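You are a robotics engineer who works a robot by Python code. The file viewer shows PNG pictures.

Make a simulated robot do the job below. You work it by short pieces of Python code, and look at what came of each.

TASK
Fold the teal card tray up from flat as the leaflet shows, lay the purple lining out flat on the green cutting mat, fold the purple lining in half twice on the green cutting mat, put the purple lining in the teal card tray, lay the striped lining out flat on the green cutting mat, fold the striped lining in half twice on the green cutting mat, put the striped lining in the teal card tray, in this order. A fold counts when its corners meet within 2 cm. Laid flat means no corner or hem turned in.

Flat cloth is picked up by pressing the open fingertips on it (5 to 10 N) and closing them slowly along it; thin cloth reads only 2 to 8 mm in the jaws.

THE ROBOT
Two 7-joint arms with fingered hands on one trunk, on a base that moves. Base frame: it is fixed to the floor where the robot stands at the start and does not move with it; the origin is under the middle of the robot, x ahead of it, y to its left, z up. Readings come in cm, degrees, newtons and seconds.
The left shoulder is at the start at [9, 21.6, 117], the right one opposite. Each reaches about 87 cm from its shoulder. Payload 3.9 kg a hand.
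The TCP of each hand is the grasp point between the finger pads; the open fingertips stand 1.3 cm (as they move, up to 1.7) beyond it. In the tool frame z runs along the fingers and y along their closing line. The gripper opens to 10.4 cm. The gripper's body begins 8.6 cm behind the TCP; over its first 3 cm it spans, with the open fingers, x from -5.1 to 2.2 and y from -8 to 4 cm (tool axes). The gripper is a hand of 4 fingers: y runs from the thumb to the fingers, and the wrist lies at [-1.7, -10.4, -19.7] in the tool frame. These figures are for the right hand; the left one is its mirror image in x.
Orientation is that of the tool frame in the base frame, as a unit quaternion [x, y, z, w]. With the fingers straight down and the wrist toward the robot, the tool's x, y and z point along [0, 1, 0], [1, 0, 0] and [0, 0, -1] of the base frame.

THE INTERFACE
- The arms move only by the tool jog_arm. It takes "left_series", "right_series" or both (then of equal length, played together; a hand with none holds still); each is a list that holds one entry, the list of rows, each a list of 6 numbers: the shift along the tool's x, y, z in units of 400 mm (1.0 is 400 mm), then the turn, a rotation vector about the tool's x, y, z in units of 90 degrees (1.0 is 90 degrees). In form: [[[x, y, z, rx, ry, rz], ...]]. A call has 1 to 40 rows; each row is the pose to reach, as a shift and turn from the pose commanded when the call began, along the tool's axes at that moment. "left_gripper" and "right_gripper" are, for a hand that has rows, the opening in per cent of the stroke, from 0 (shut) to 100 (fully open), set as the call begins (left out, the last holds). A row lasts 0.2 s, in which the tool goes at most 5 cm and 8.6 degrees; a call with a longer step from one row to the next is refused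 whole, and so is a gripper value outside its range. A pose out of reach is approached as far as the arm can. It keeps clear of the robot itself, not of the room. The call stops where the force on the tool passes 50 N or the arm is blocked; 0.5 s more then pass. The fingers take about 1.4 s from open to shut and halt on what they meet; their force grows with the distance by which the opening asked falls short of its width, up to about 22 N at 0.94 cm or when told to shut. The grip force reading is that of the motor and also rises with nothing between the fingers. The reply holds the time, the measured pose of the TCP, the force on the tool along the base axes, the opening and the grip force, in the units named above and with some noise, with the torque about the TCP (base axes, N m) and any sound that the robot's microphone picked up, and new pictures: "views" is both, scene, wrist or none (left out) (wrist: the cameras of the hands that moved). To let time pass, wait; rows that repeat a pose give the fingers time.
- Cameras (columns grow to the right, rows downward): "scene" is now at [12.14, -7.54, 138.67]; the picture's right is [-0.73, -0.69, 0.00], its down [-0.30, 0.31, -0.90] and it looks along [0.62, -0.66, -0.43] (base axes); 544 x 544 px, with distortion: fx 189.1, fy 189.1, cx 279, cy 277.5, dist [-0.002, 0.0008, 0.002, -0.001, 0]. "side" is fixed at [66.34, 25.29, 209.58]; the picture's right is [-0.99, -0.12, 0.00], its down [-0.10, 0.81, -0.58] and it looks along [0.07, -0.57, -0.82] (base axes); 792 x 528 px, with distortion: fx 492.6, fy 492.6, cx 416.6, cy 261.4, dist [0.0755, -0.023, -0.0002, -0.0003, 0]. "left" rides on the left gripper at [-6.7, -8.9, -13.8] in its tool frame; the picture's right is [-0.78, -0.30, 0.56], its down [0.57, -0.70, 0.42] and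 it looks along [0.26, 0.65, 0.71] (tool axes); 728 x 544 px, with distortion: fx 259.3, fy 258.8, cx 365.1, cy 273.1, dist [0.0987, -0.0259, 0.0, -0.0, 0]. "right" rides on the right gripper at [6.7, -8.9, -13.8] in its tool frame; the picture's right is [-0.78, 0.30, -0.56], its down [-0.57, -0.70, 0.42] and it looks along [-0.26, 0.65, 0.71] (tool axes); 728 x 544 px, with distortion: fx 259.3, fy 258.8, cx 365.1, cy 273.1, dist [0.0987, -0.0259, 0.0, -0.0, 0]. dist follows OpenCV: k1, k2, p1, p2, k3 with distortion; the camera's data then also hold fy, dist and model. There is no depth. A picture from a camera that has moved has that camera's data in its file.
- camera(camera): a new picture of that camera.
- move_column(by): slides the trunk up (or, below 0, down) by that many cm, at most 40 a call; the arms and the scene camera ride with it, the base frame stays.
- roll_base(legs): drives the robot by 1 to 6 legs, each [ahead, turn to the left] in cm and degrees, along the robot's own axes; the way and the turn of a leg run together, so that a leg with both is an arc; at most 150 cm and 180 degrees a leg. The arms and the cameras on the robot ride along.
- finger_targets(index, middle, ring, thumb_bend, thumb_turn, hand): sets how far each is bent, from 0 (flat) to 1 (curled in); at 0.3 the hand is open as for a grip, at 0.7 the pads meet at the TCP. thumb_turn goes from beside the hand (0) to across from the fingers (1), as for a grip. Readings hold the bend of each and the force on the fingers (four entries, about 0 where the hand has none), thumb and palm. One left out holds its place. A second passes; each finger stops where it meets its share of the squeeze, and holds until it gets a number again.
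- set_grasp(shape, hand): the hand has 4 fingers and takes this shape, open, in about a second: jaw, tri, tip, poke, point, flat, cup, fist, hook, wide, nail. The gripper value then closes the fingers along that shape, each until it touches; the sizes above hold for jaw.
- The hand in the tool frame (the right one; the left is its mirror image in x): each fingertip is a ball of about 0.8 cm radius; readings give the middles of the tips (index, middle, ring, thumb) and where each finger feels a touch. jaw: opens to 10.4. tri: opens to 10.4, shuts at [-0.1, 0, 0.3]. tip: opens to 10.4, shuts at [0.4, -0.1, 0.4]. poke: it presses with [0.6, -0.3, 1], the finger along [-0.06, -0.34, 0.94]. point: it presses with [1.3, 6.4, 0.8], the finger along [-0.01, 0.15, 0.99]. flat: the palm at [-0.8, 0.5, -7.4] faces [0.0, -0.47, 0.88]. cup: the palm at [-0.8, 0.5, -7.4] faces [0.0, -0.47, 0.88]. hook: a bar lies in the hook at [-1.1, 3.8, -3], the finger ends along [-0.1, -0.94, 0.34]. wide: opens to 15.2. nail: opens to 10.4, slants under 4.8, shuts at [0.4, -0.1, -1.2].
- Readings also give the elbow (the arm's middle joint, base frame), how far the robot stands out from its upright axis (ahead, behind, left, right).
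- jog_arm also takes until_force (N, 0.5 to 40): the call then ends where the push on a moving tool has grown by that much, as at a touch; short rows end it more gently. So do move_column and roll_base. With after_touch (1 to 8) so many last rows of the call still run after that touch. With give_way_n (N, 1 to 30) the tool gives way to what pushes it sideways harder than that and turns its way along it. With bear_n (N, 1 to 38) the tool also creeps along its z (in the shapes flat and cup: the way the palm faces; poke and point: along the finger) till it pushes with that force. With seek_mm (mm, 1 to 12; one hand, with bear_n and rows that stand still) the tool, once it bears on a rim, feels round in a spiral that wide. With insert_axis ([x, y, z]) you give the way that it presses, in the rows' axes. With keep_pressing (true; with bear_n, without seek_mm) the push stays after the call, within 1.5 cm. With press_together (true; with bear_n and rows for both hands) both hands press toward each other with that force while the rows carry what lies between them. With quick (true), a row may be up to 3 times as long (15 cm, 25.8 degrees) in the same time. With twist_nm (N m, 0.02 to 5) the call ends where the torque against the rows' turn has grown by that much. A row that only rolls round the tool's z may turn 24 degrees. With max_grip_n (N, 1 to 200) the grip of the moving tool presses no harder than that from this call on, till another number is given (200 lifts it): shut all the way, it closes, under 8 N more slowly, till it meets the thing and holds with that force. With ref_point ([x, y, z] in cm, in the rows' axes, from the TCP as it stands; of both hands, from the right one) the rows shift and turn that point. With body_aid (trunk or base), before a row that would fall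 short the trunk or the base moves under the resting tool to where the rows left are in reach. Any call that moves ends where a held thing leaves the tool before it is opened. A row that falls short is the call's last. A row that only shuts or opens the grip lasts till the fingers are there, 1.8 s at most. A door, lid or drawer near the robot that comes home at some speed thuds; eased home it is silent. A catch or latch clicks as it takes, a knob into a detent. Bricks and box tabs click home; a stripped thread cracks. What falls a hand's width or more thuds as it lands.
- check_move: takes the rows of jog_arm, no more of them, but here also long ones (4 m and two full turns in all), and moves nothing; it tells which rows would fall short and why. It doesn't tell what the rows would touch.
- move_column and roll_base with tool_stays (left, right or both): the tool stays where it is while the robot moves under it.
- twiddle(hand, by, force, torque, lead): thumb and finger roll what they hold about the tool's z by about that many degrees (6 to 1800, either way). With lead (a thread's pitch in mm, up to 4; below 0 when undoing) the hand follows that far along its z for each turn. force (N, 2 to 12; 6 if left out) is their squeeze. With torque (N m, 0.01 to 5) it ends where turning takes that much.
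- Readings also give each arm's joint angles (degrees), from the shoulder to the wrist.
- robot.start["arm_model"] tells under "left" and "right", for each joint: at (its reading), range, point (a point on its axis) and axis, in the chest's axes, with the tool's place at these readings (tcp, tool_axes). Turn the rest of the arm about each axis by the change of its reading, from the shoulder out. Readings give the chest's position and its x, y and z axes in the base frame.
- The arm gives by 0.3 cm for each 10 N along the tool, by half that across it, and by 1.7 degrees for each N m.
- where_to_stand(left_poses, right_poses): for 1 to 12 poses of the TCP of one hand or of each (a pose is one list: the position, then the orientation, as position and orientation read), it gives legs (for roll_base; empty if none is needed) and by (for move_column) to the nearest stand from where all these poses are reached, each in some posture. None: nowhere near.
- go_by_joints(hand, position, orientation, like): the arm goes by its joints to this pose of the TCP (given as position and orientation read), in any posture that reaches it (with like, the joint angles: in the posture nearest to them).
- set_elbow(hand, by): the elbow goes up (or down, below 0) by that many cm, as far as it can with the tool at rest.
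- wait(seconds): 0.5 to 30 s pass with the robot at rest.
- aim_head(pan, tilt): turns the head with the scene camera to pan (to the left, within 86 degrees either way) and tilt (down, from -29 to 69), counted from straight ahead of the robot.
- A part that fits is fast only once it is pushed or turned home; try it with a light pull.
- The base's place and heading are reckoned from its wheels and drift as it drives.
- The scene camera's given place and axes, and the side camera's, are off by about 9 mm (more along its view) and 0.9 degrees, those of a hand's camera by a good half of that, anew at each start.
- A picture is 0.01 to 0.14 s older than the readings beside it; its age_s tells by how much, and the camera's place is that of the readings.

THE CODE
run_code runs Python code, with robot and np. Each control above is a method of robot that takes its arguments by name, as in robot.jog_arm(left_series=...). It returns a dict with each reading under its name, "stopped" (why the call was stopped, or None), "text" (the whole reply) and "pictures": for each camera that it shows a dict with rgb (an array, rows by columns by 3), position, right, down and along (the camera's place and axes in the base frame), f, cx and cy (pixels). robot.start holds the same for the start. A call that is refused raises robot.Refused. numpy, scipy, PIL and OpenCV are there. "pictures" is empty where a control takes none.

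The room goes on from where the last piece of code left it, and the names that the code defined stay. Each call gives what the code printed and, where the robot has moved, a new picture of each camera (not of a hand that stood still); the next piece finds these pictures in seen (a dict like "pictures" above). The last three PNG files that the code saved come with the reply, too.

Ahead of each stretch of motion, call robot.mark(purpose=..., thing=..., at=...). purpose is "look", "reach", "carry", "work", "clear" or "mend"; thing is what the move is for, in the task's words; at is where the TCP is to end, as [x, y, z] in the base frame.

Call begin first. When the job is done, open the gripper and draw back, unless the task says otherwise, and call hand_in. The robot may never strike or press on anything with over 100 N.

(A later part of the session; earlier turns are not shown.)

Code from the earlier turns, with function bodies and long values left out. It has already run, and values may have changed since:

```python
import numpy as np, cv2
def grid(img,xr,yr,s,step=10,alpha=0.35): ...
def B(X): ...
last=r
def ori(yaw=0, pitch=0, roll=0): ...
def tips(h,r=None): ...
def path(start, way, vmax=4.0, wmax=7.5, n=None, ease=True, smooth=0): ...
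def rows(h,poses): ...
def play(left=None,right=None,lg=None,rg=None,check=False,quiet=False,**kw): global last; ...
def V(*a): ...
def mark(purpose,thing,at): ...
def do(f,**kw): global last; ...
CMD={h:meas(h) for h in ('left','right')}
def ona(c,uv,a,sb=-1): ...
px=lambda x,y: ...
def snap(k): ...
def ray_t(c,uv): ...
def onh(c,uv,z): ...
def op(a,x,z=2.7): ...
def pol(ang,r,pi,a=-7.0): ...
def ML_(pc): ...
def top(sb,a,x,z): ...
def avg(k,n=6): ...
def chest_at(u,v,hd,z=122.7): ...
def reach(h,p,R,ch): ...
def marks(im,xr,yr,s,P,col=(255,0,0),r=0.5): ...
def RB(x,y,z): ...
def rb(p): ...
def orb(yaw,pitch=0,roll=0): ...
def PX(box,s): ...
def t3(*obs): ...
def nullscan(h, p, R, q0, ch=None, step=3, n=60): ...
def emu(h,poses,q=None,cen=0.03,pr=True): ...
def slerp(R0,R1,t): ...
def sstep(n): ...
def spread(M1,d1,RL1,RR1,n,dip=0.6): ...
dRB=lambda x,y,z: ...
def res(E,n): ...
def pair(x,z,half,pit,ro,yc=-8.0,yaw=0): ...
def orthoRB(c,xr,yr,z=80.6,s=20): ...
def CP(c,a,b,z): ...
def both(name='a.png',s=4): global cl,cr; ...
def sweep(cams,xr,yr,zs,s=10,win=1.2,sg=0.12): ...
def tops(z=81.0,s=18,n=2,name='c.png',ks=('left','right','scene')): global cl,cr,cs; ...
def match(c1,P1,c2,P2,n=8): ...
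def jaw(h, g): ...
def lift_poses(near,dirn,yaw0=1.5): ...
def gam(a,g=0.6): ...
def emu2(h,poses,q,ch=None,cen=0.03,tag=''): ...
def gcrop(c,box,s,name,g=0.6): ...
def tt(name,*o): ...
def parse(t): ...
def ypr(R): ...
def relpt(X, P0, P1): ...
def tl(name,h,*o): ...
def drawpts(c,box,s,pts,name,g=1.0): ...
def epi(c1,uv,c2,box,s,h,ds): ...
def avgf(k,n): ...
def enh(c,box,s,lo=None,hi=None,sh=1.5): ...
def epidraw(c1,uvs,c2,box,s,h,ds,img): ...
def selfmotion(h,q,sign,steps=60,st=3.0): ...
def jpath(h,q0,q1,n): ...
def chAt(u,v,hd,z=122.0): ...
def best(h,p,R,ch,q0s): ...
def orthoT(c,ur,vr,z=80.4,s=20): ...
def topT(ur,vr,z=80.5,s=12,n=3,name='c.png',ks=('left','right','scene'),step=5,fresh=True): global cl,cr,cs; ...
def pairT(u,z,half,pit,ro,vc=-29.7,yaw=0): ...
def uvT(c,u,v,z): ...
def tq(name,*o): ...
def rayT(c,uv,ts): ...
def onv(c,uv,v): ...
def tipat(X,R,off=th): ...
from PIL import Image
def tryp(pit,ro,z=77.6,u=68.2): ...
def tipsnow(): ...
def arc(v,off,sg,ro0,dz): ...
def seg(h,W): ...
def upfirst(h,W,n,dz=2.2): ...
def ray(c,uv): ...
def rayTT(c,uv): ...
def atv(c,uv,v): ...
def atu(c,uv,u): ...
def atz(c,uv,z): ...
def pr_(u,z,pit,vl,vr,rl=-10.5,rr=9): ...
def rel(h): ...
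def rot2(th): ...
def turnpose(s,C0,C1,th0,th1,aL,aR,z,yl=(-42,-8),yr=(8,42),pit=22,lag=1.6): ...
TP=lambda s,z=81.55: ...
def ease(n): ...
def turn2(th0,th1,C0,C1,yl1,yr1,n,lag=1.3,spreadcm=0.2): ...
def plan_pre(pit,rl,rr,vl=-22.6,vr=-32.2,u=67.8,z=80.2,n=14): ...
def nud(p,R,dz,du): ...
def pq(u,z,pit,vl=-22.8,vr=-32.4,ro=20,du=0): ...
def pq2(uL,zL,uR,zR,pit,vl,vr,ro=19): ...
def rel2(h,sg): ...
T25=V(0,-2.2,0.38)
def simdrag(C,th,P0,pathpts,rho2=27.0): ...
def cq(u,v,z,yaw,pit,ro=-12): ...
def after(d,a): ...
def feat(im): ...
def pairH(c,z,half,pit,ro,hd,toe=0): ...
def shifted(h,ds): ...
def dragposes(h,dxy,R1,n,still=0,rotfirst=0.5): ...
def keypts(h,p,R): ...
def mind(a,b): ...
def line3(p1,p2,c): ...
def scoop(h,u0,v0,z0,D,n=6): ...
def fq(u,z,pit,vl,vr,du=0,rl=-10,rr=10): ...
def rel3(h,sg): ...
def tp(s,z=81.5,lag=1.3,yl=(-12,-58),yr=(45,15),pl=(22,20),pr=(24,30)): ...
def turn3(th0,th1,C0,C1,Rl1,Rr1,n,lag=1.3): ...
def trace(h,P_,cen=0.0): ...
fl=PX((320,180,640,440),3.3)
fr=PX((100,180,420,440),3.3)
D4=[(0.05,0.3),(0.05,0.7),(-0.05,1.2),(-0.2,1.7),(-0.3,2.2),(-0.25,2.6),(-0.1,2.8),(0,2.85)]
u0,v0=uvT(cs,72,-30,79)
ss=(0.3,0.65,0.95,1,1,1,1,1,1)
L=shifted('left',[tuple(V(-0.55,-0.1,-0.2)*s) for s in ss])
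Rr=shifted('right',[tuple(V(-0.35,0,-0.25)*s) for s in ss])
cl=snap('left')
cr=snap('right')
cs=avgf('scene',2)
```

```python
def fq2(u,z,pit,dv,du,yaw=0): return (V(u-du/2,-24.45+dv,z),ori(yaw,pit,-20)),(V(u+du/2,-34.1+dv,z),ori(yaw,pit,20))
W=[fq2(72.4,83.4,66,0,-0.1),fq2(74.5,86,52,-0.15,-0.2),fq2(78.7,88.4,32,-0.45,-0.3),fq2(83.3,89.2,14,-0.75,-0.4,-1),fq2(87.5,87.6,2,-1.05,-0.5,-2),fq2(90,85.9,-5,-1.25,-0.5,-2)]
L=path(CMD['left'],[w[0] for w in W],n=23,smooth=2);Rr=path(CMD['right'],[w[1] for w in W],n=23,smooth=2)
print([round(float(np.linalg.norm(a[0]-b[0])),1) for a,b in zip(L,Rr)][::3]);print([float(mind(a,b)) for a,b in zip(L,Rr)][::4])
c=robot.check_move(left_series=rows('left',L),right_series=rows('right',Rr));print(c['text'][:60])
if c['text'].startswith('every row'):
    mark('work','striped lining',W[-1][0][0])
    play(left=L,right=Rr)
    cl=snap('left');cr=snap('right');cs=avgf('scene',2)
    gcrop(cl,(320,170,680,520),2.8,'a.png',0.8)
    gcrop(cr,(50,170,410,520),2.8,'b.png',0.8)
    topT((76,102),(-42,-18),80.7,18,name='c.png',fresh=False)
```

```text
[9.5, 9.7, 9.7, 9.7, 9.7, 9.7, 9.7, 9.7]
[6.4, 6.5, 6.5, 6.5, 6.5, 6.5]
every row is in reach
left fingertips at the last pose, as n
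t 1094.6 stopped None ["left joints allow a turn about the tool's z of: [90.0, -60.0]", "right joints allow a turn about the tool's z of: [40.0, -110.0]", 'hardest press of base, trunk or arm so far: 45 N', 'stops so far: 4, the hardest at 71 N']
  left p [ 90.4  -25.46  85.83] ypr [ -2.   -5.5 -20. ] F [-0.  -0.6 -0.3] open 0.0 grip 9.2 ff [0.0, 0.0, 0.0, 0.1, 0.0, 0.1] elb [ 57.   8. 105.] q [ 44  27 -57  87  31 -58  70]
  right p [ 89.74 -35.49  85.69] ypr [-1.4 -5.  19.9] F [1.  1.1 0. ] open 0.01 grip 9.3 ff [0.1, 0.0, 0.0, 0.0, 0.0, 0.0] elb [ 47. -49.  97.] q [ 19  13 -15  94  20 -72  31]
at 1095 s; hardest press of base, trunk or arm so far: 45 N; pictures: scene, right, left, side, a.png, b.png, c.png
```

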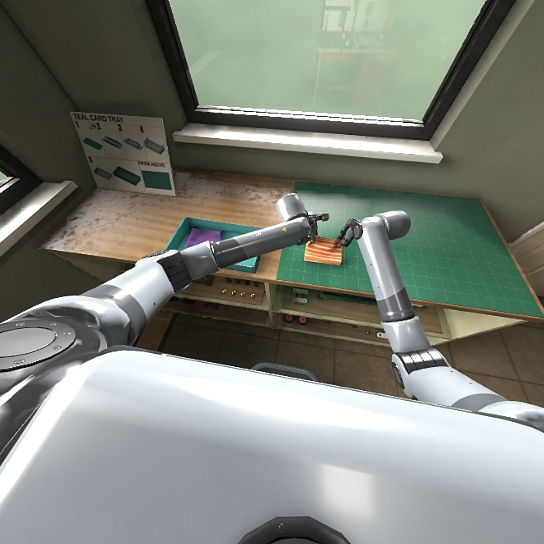

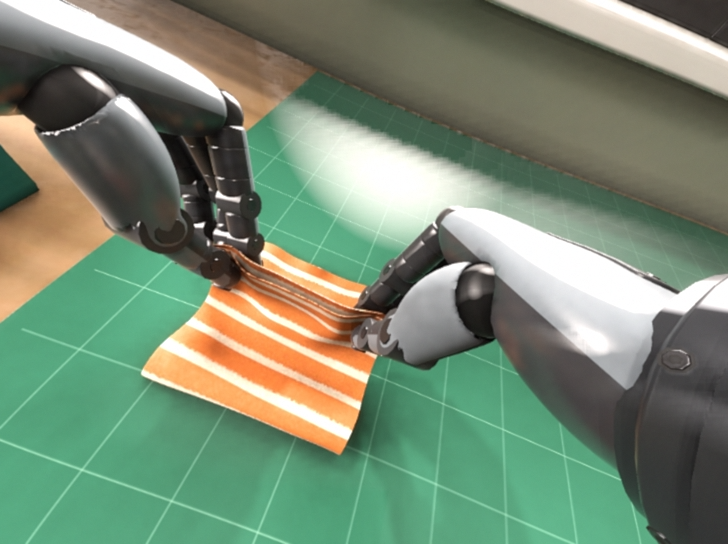

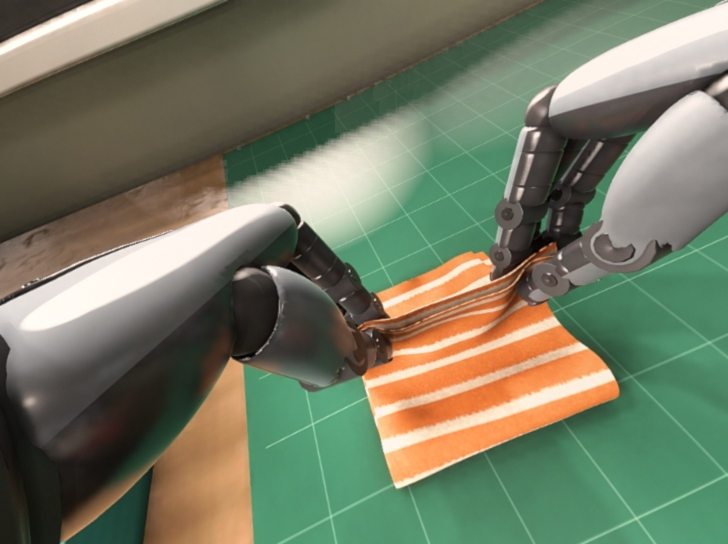

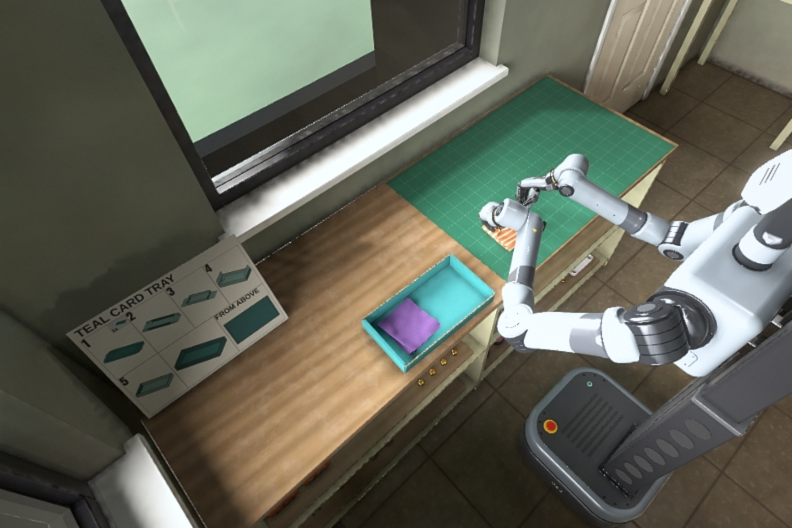

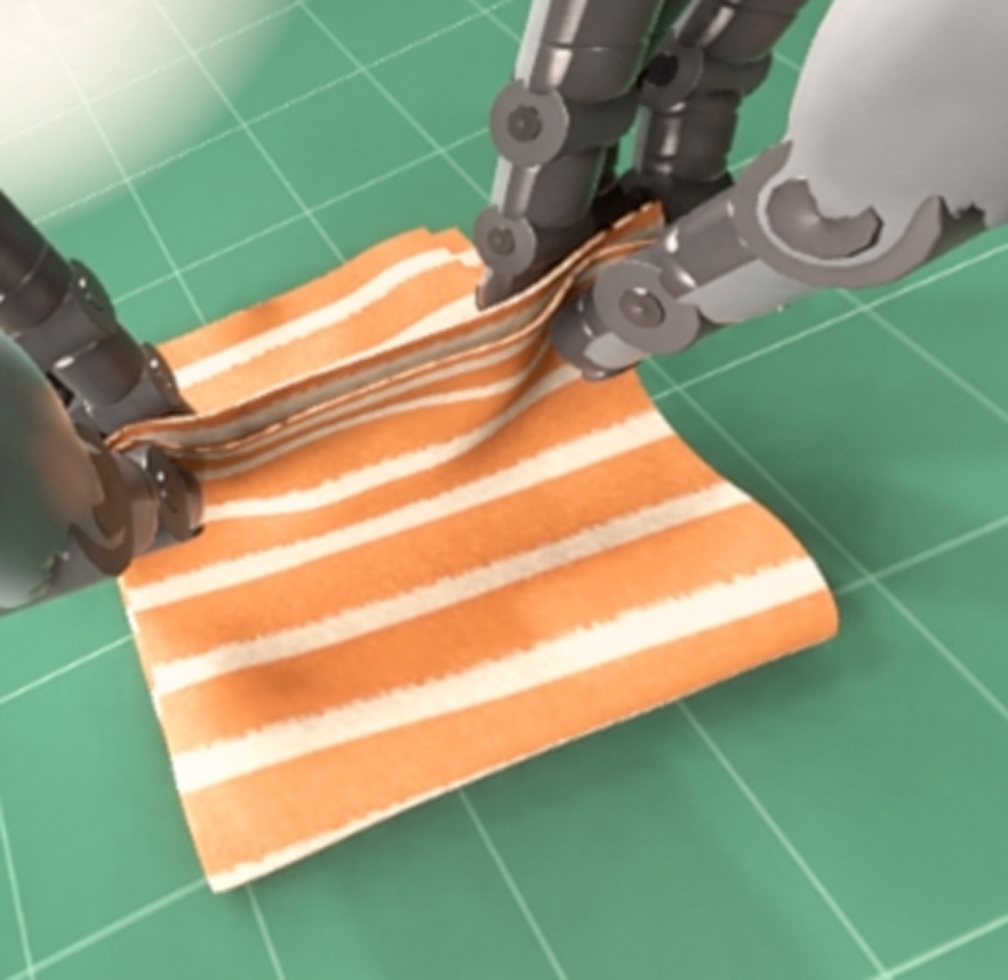

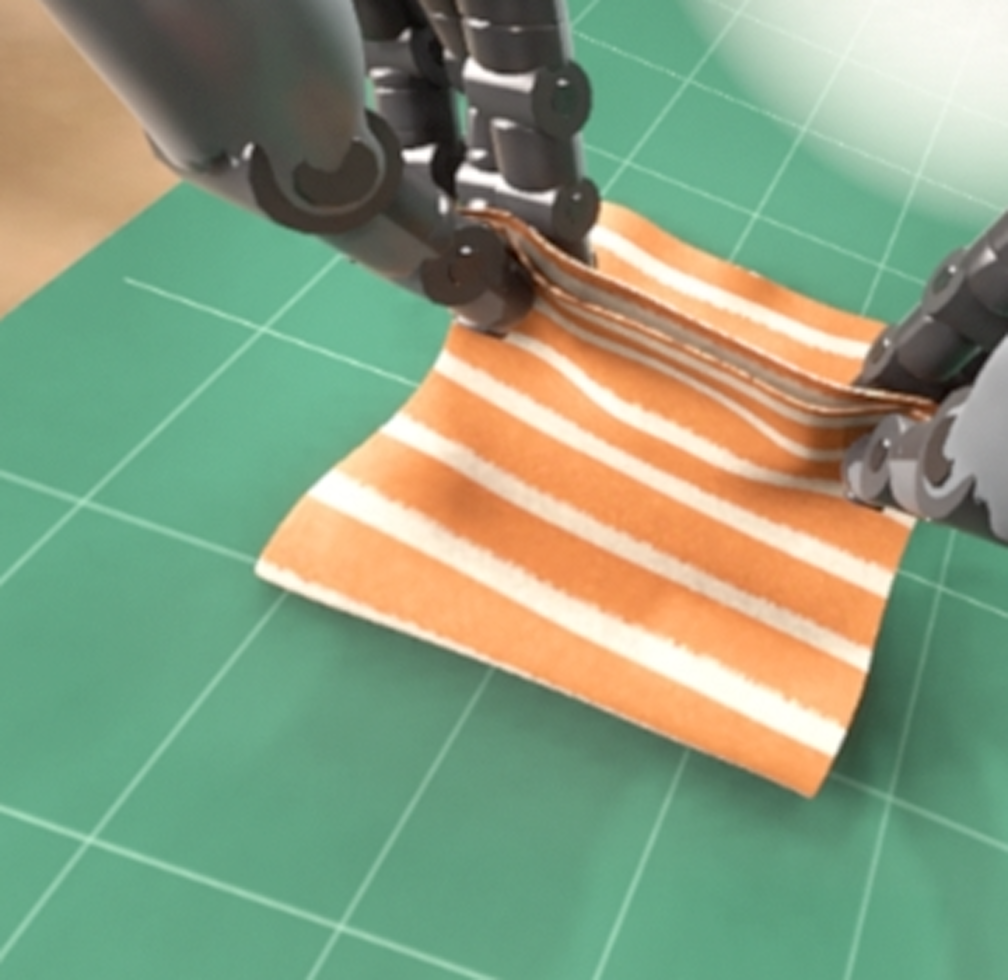

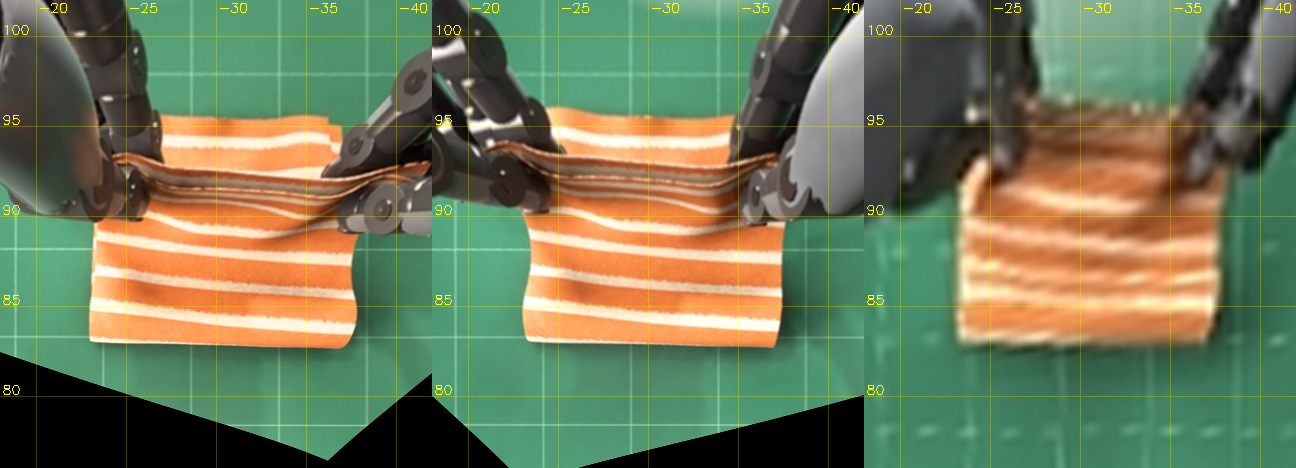

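```python
gl=(V(92.65,-25.8,83.3),ori(-2,-13,-20));gr=(V(92.15,-35.25,83.2),ori(-2,-13,20))
mark('work','striped lining',gl[0])
play(left=path(CMD['left'],[gl],n=8),right=path(CMD['right'],[gr],n=8),until_force=3)
cl=snap('left');cr=snap('right');cs=avgf('scene',2)
gcrop(cl,(320,170,700,544),2.7,'a.png',0.8)
gcrop(cr,(30,170,410,544),2.7,'b.png',0.8)
topT((76,102),(-42,-18),80.7,18,name='c.png',fresh=False)
```

```text
t 1096.7 stopped None ["left joints allow a turn about the tool's z of: [60.0, -50.0]", "right joints allow a turn about the tool's z of: [40.0, -70.0]", 'hardest press of base, trunk or arm so far: 45 N', 'stops so far: 4, the hardest at 71 N']
  left p [ 92.84 -25.49  83.3 ] ypr [ -1.6 -13.4 -20. ] F [ 0.2 -0.1  0.3] open 0.0 grip 9.2 ff [0.0, 0.0, 0.0, 0.0, 0.0, 0.0] elb [ 59.   4. 107.] q [ 51  22 -58  71  44 -57  62]
  right p [ 91.96 -35.47  82.96] ypr [ -1.4 -13.   19.7] F [-0.3  0.1  0.7] open 0.01 grip 8.7 ff [0.1, 0.1, 0.1, 0.0, 0.0, 0.1] elb [ 51. -48.  99.] q [ 28  12 -14  80  25 -73  30]
at 1097 s; hardest press of base, trunk or arm so far: 45 N; pictures: scene, right, left, side, a.png, b.png, c.png
```

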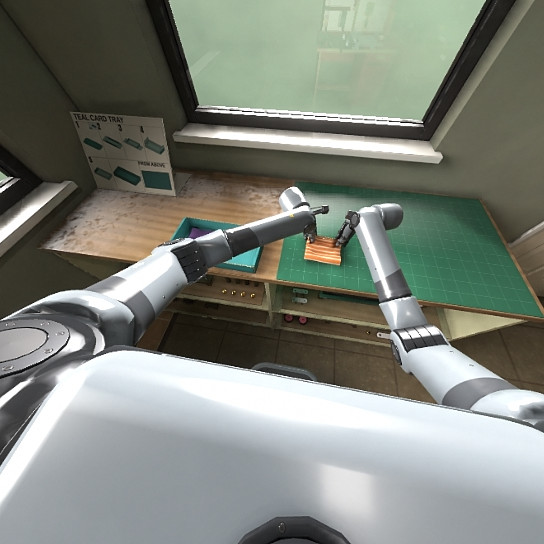

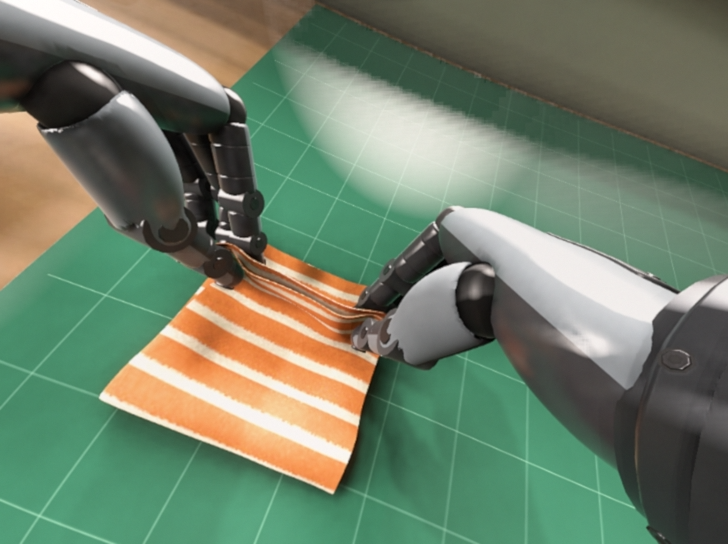

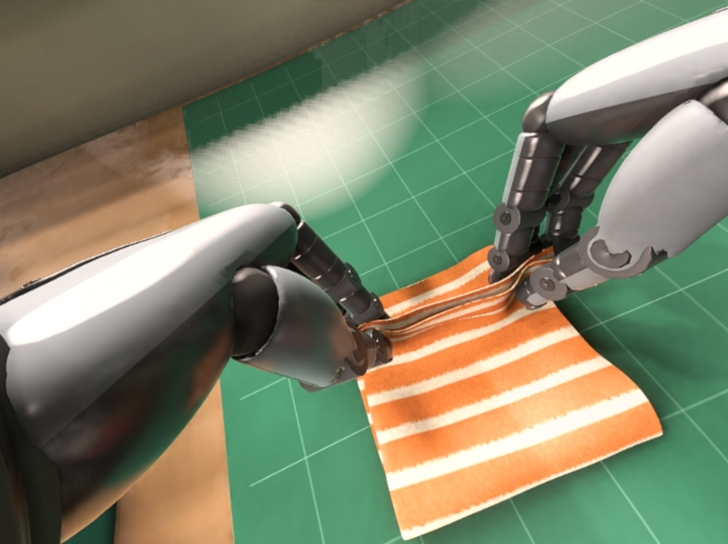

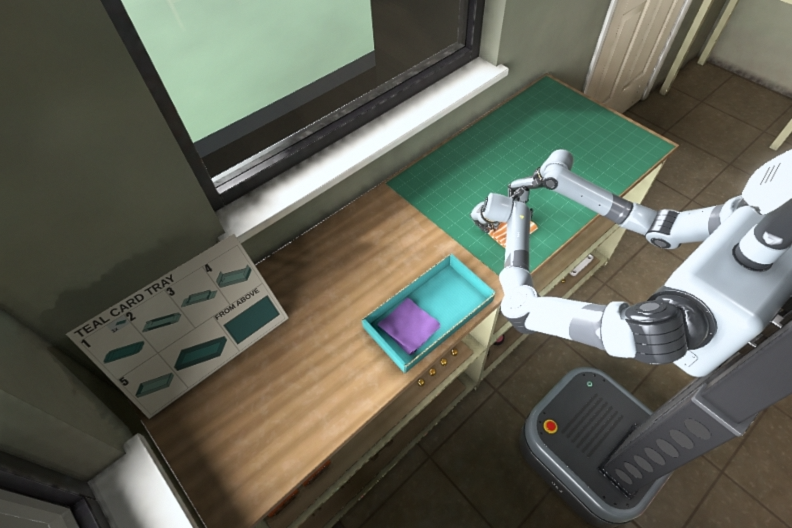

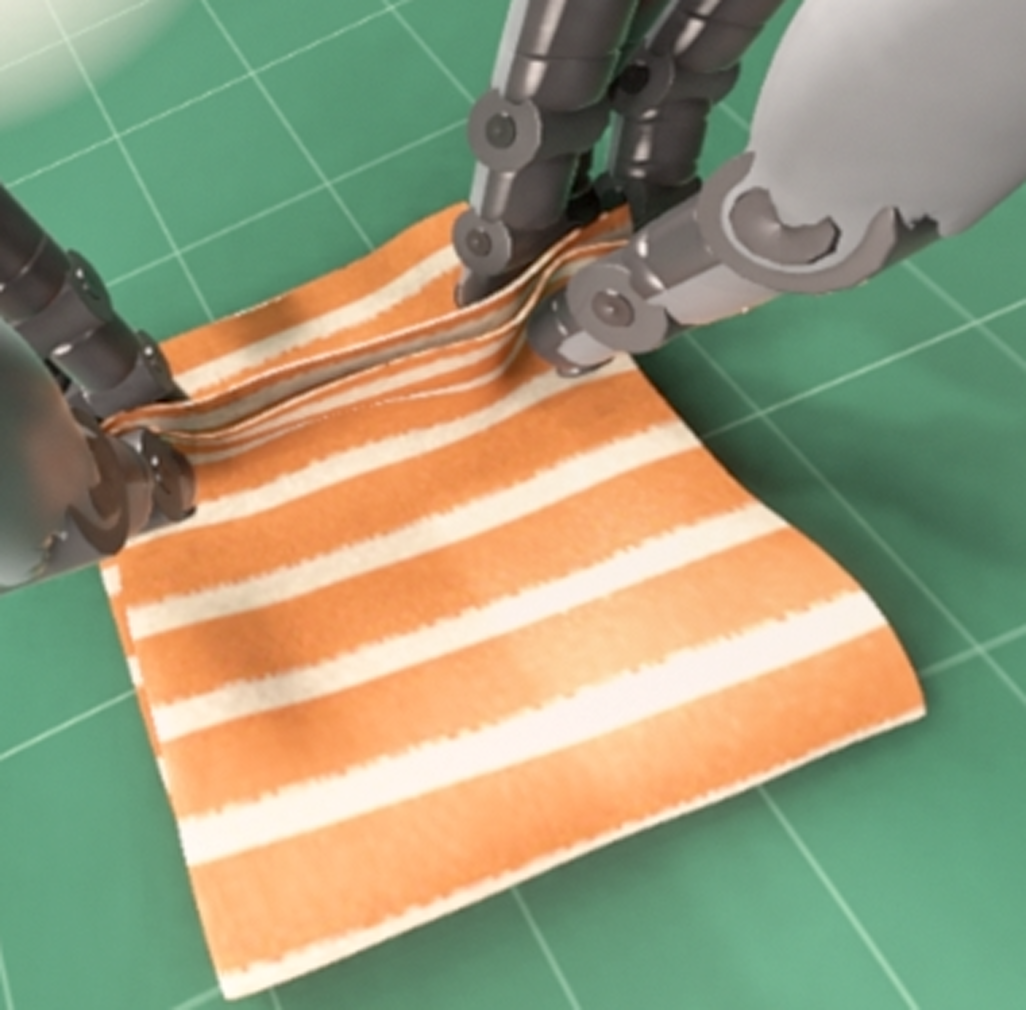

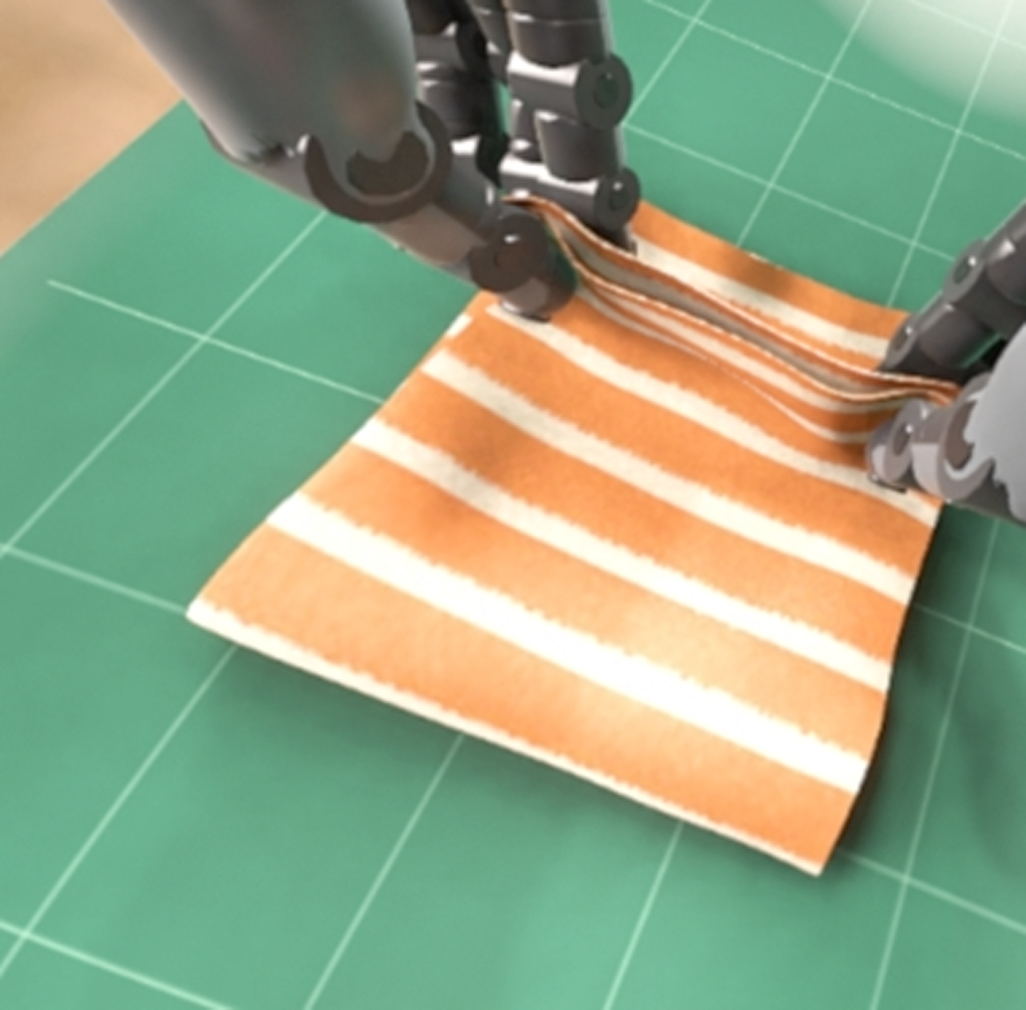

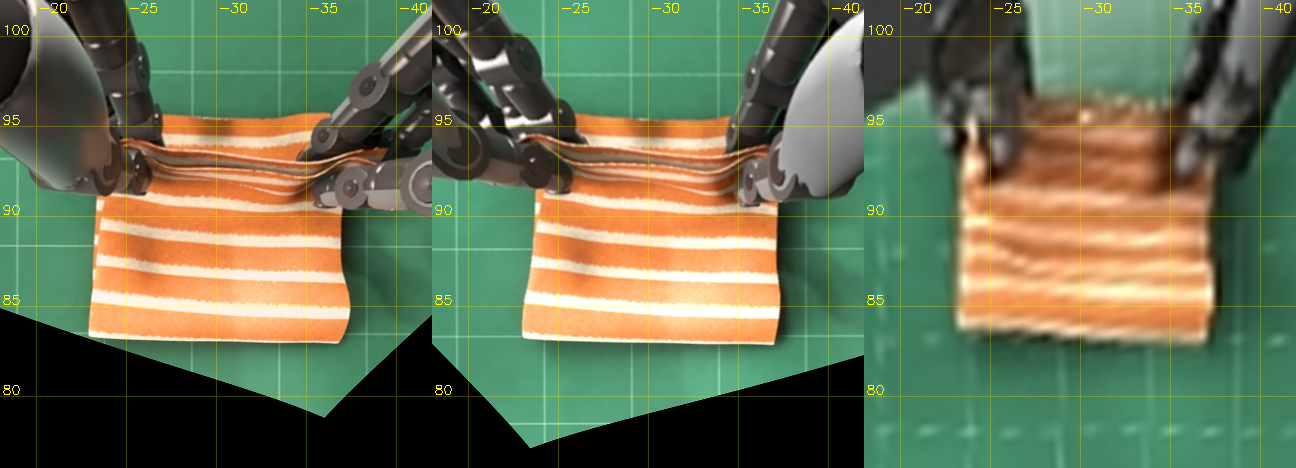

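```python
def rel4(h,sg):
    return shifted(h,[(0.15,0,0.1),(0.5,0,0.35),(0.9,0,0.75),(1.4,0.1*sg,1.4),(1.6,0.6*sg,2.8),(1.1,1.4*sg,4.6),(0.2,2.2*sg,6.0),(-0.3,2.5*sg,6.5)])
mark('clear','striped lining',rel4('left',1)[-1][0])
play(left=rel4('left',1),right=rel4('right',-1),lg=32,rg=32)
do('wait',seconds=0.8)
cl=avgf('left',3);cr=avgf('right',3);cs=avgf('scene',3)
gcrop(cl,(370,230,680,520),3.3,'a.png',0.9)
gcrop(cr,(60,230,370,520),3.3,'b.png',0.9)
topT((78,100),(-41,-19),81.2,20,name='c.png',fresh=False)
```

```text
t 1098.8 stopped None ["left joints allow a turn about the tool's z of: [80.0, -80.0]", "right joints allow a turn about the tool's z of: [100.0, -90.0]", 'hardest press of base, trunk or arm so far: 45 N', 'stops so far: 4, the hardest at 71 N']
  left p [ 92.48 -23.23  89.7 ] ypr [ -1.5 -13.4 -20.1] F [-0.5 -0.2  0. ] open 3.44 grip 0.1 ff [0.0, 0.0, 0.0, 0.0, 0.1, 0.0] elb [ 60.   8. 108.] q [ 51  28 -53  83  47 -65  63]
  right p [ 91.79 -37.77  89.54] ypr [ -1.4 -12.9  19.8] F [0.2 0.3 0.4] open 3.3 grip 0.0 ff [0.1, 0.0, 0.0, 0.0, 0.0, 0.0] elb [ 52. -50.  99.] q [ 29  15 -11  88  28 -83  30]
at 1100 s; hardest press of base, trunk or arm so far: 45 N; pictures: scene, right, left, side, a.png, b.png, c.png
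```

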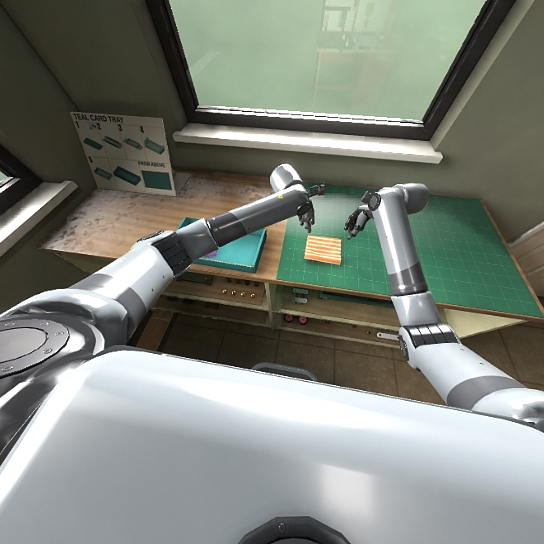

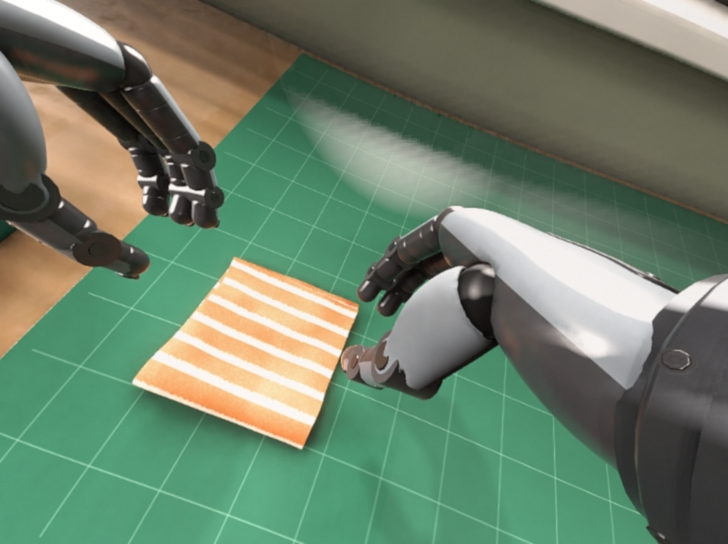

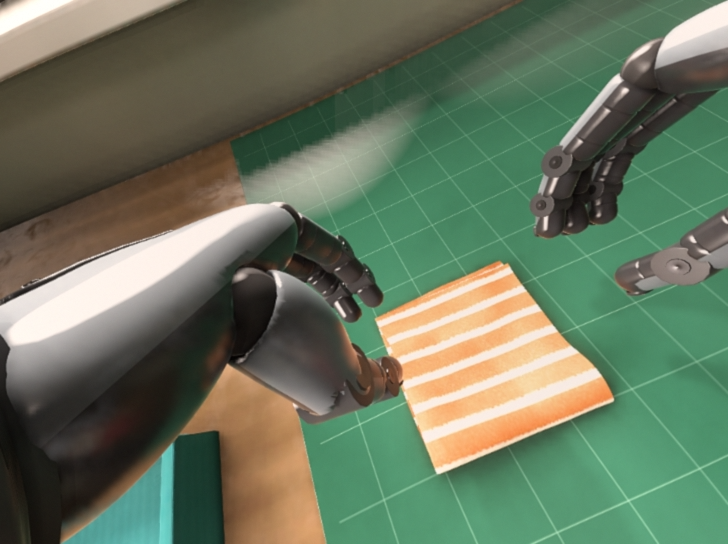

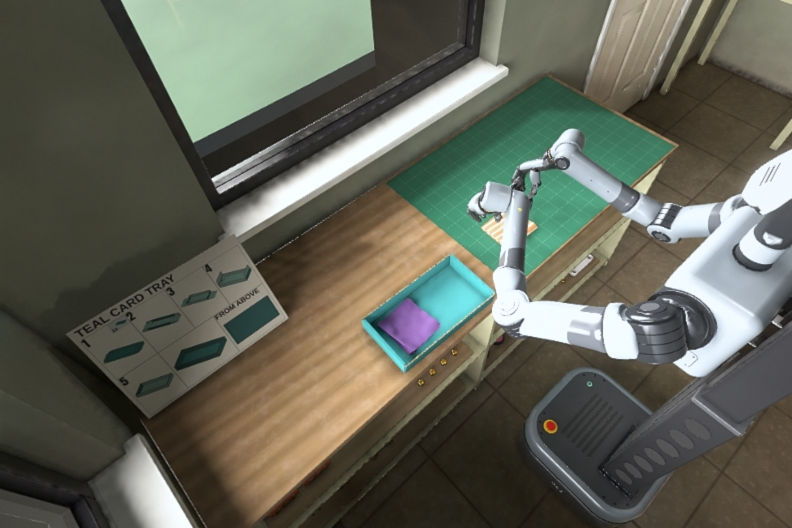

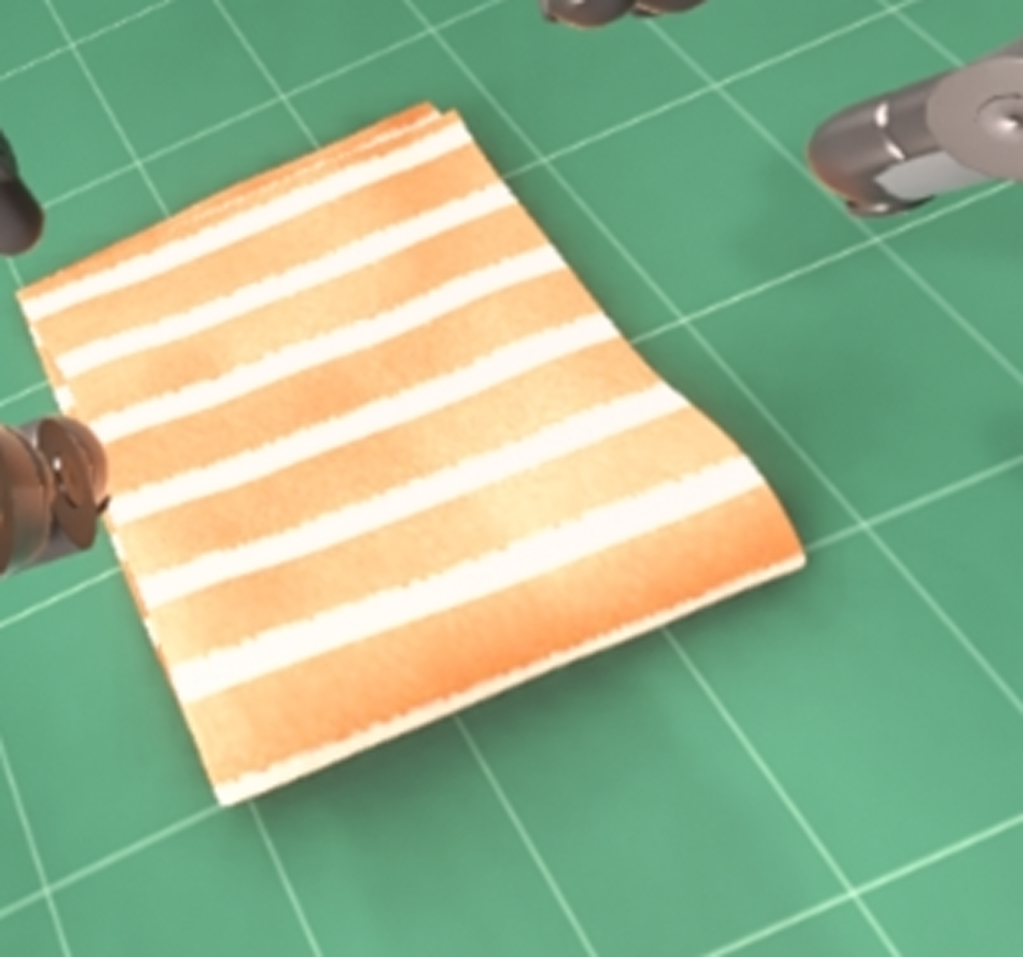

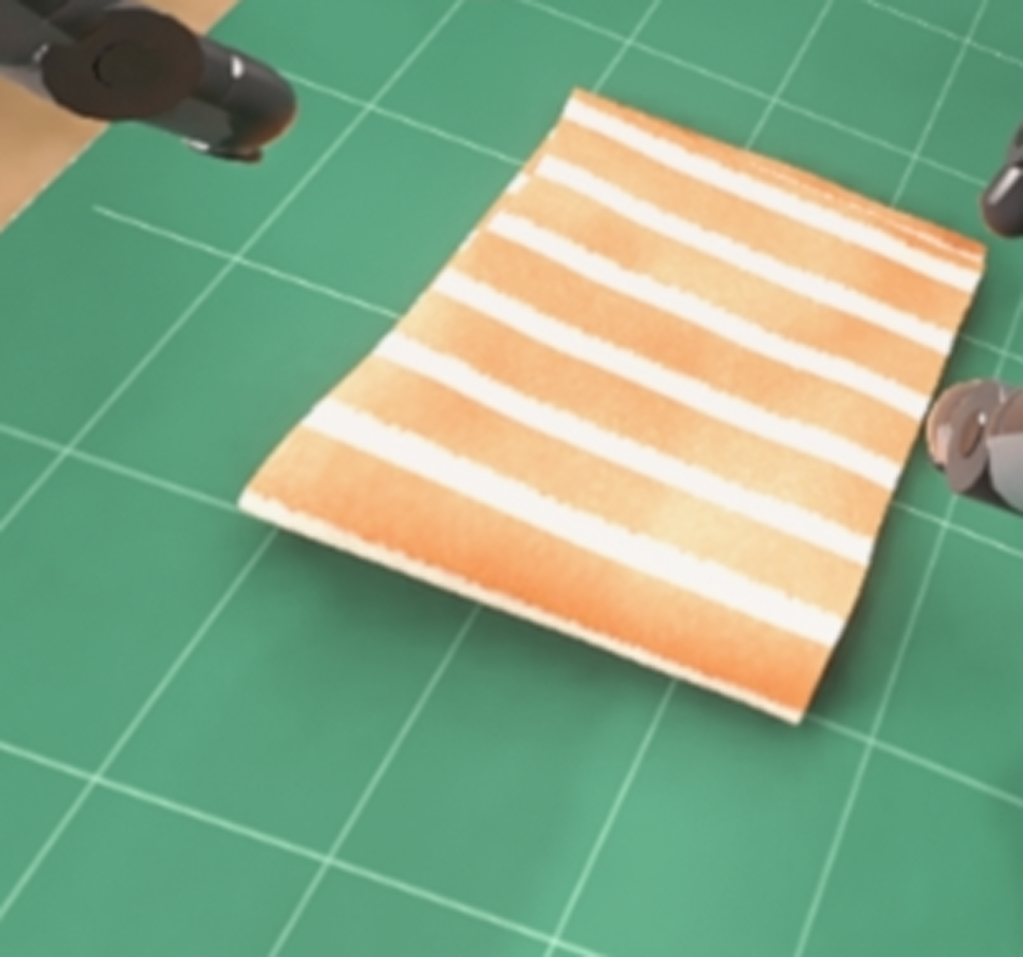

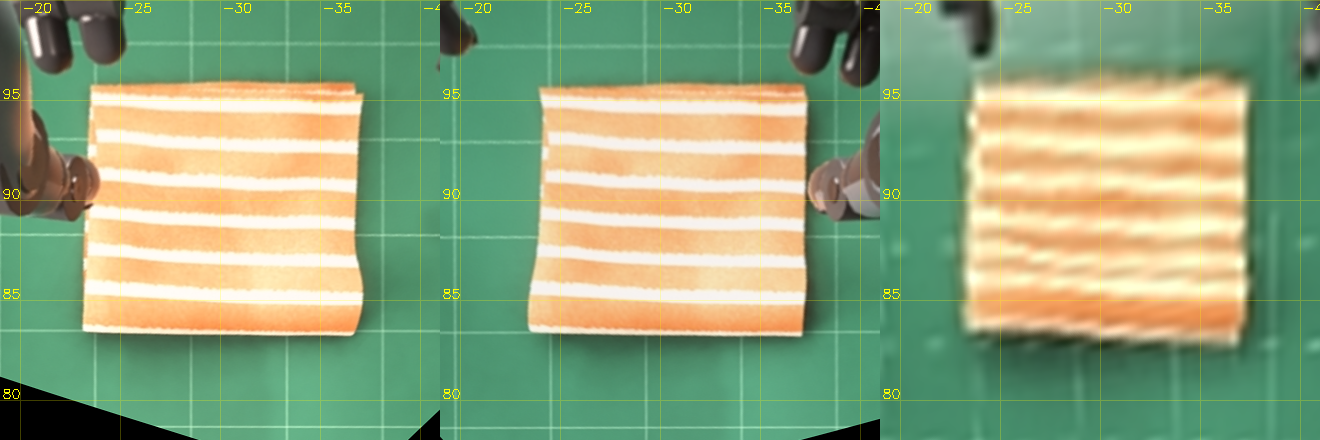

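```python
fl=PX((370,230,680,520),3.3);fr=PX((60,230,370,520),3.3)
tq('FL',(cl,fl(17,293)),(cr,fr(574,88)));tq('FR top',(cl,fl(454,110)),(cr,fr(984,262)));tq('FR 2',(cl,fl(428,102)),(cr,fr(984,246)));tq('NL',(cl,fl(222,802)),(cr,fr(238,502)));tq('NR',(cl,fl(805,563)),(cr,fr(799,722)))
RL=ori(0,24,-6)
gl=tipat(V(87.7,-30.1,82.6),RL,T25)
L=path(CMD['left'],[(V(90.2,-28.5,88),ori(0,14,-10)),(gl[0]+V(0,0,2),RL),gl],n=15,smooth=1)
Rr=path(CMD['right'],[(V(88,-47,94),ori(3,5,15)),(V(72,-52,97),ori(10,30,10))],n=15,smooth=2)
print([float(mind(a,b)) for a,b in zip(L,Rr)][::2])
c=robot.check_move(left_series=rows('left',L),right_series=rows('right',Rr));print(c['text'][:60])
if c['text'].startswith('every row'):
    mark('reach','striped lining',gl[0])
    play(left=L,right=Rr,lg=25,rg=40)
    play(left=[CMD['left']]*5,bear_n=4.5)
    print(tips('left'))
    cl=avgf('left',2);cs=avgf('scene',4)
    gcrop(cl,(300,200,728,544),2.4,'a.png',0.9)
    topT((78,100),(-41,-19),81.2,20,name='c.png',ks=('left','scene'),fresh=False)
```

```text
FL [ 95.94 -23.53  80.38] [0.03 0.03]
FR top [ 95.41 -37.3   80.84] [0. 0.]
FR 2 [ 96.12 -37.15  80.28] [0.01 0.01]
NL [ 83.43 -23.15  80.59] [0.02 0.02]
NR [ 83.09 -37.12  80.17] [0.03 0.03]
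[11.8, 13.1, 15.1, 16.8, 17.6, 16.4, 16.2, 17.5]
every row is in reach
left fingertips at the last pose, as n
t 1103.0 stopped None ["left joints allow a turn about the tool's z of: [160.0, -70.0]", "right joints allow a turn about the tool's z of: [0.0, -220.0]", 'hardest press of base, trunk or arm so far: 45 N', 'stops so far: 4, the hardest at 71 N']
  left p [ 89.55 -29.95  83.84] ypr [ 0.1 23.9 -6. ] F [ 0.4 -0.8  0.5] open 2.83 grip 0.0 ff [0.0, 0.1, 0.0, 0.0, 0.0, 0.0] elb [ 56.   4. 102.] q [ 42  18 -74  79 -18 -61  97]
  right p [ 71.91 -52.01  96.92] ypr [10.3 30.   9.9] F [-0.6 -0.4 -0.6] open 4.1 grip 0.0 ff [0.0, 0.0, 0.0, 0.0, 0.0, 0.0] elb [ 21. -55.  98.] q [-30  21  13 143  49 -50 -10]
t 1104.2 stopped None ["left joints allow a turn about the tool's z of: [150.0, -60.0]", 'hardest press of base, trunk or arm so far: 45 N', 'stops so far: 4, the hardest at 71 N']
  left p [ 89.88 -30.09  83.05] ypr [ 0.2 23.8 -6.2] F [-0.2  0.7 -0.2] open 2.83 grip 0.1 ff [0.0, 0.0, 0.0, 0.0, 0.1, 0.0] elb [ 56.   4. 102.] q [ 42  18 -74  77 -19 -59  98]
[[ 91.77 -31.01  83.69]
 [ 91.98 -29.09  83.44]
 [ 91.98 -26.98  83.55]
 [ 88.05 -30.12  81.94]]
at 1104 s; hardest press of base, trunk or arm so far: 45 N; pictures: scene, right, left, side, a.png, c.png
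```

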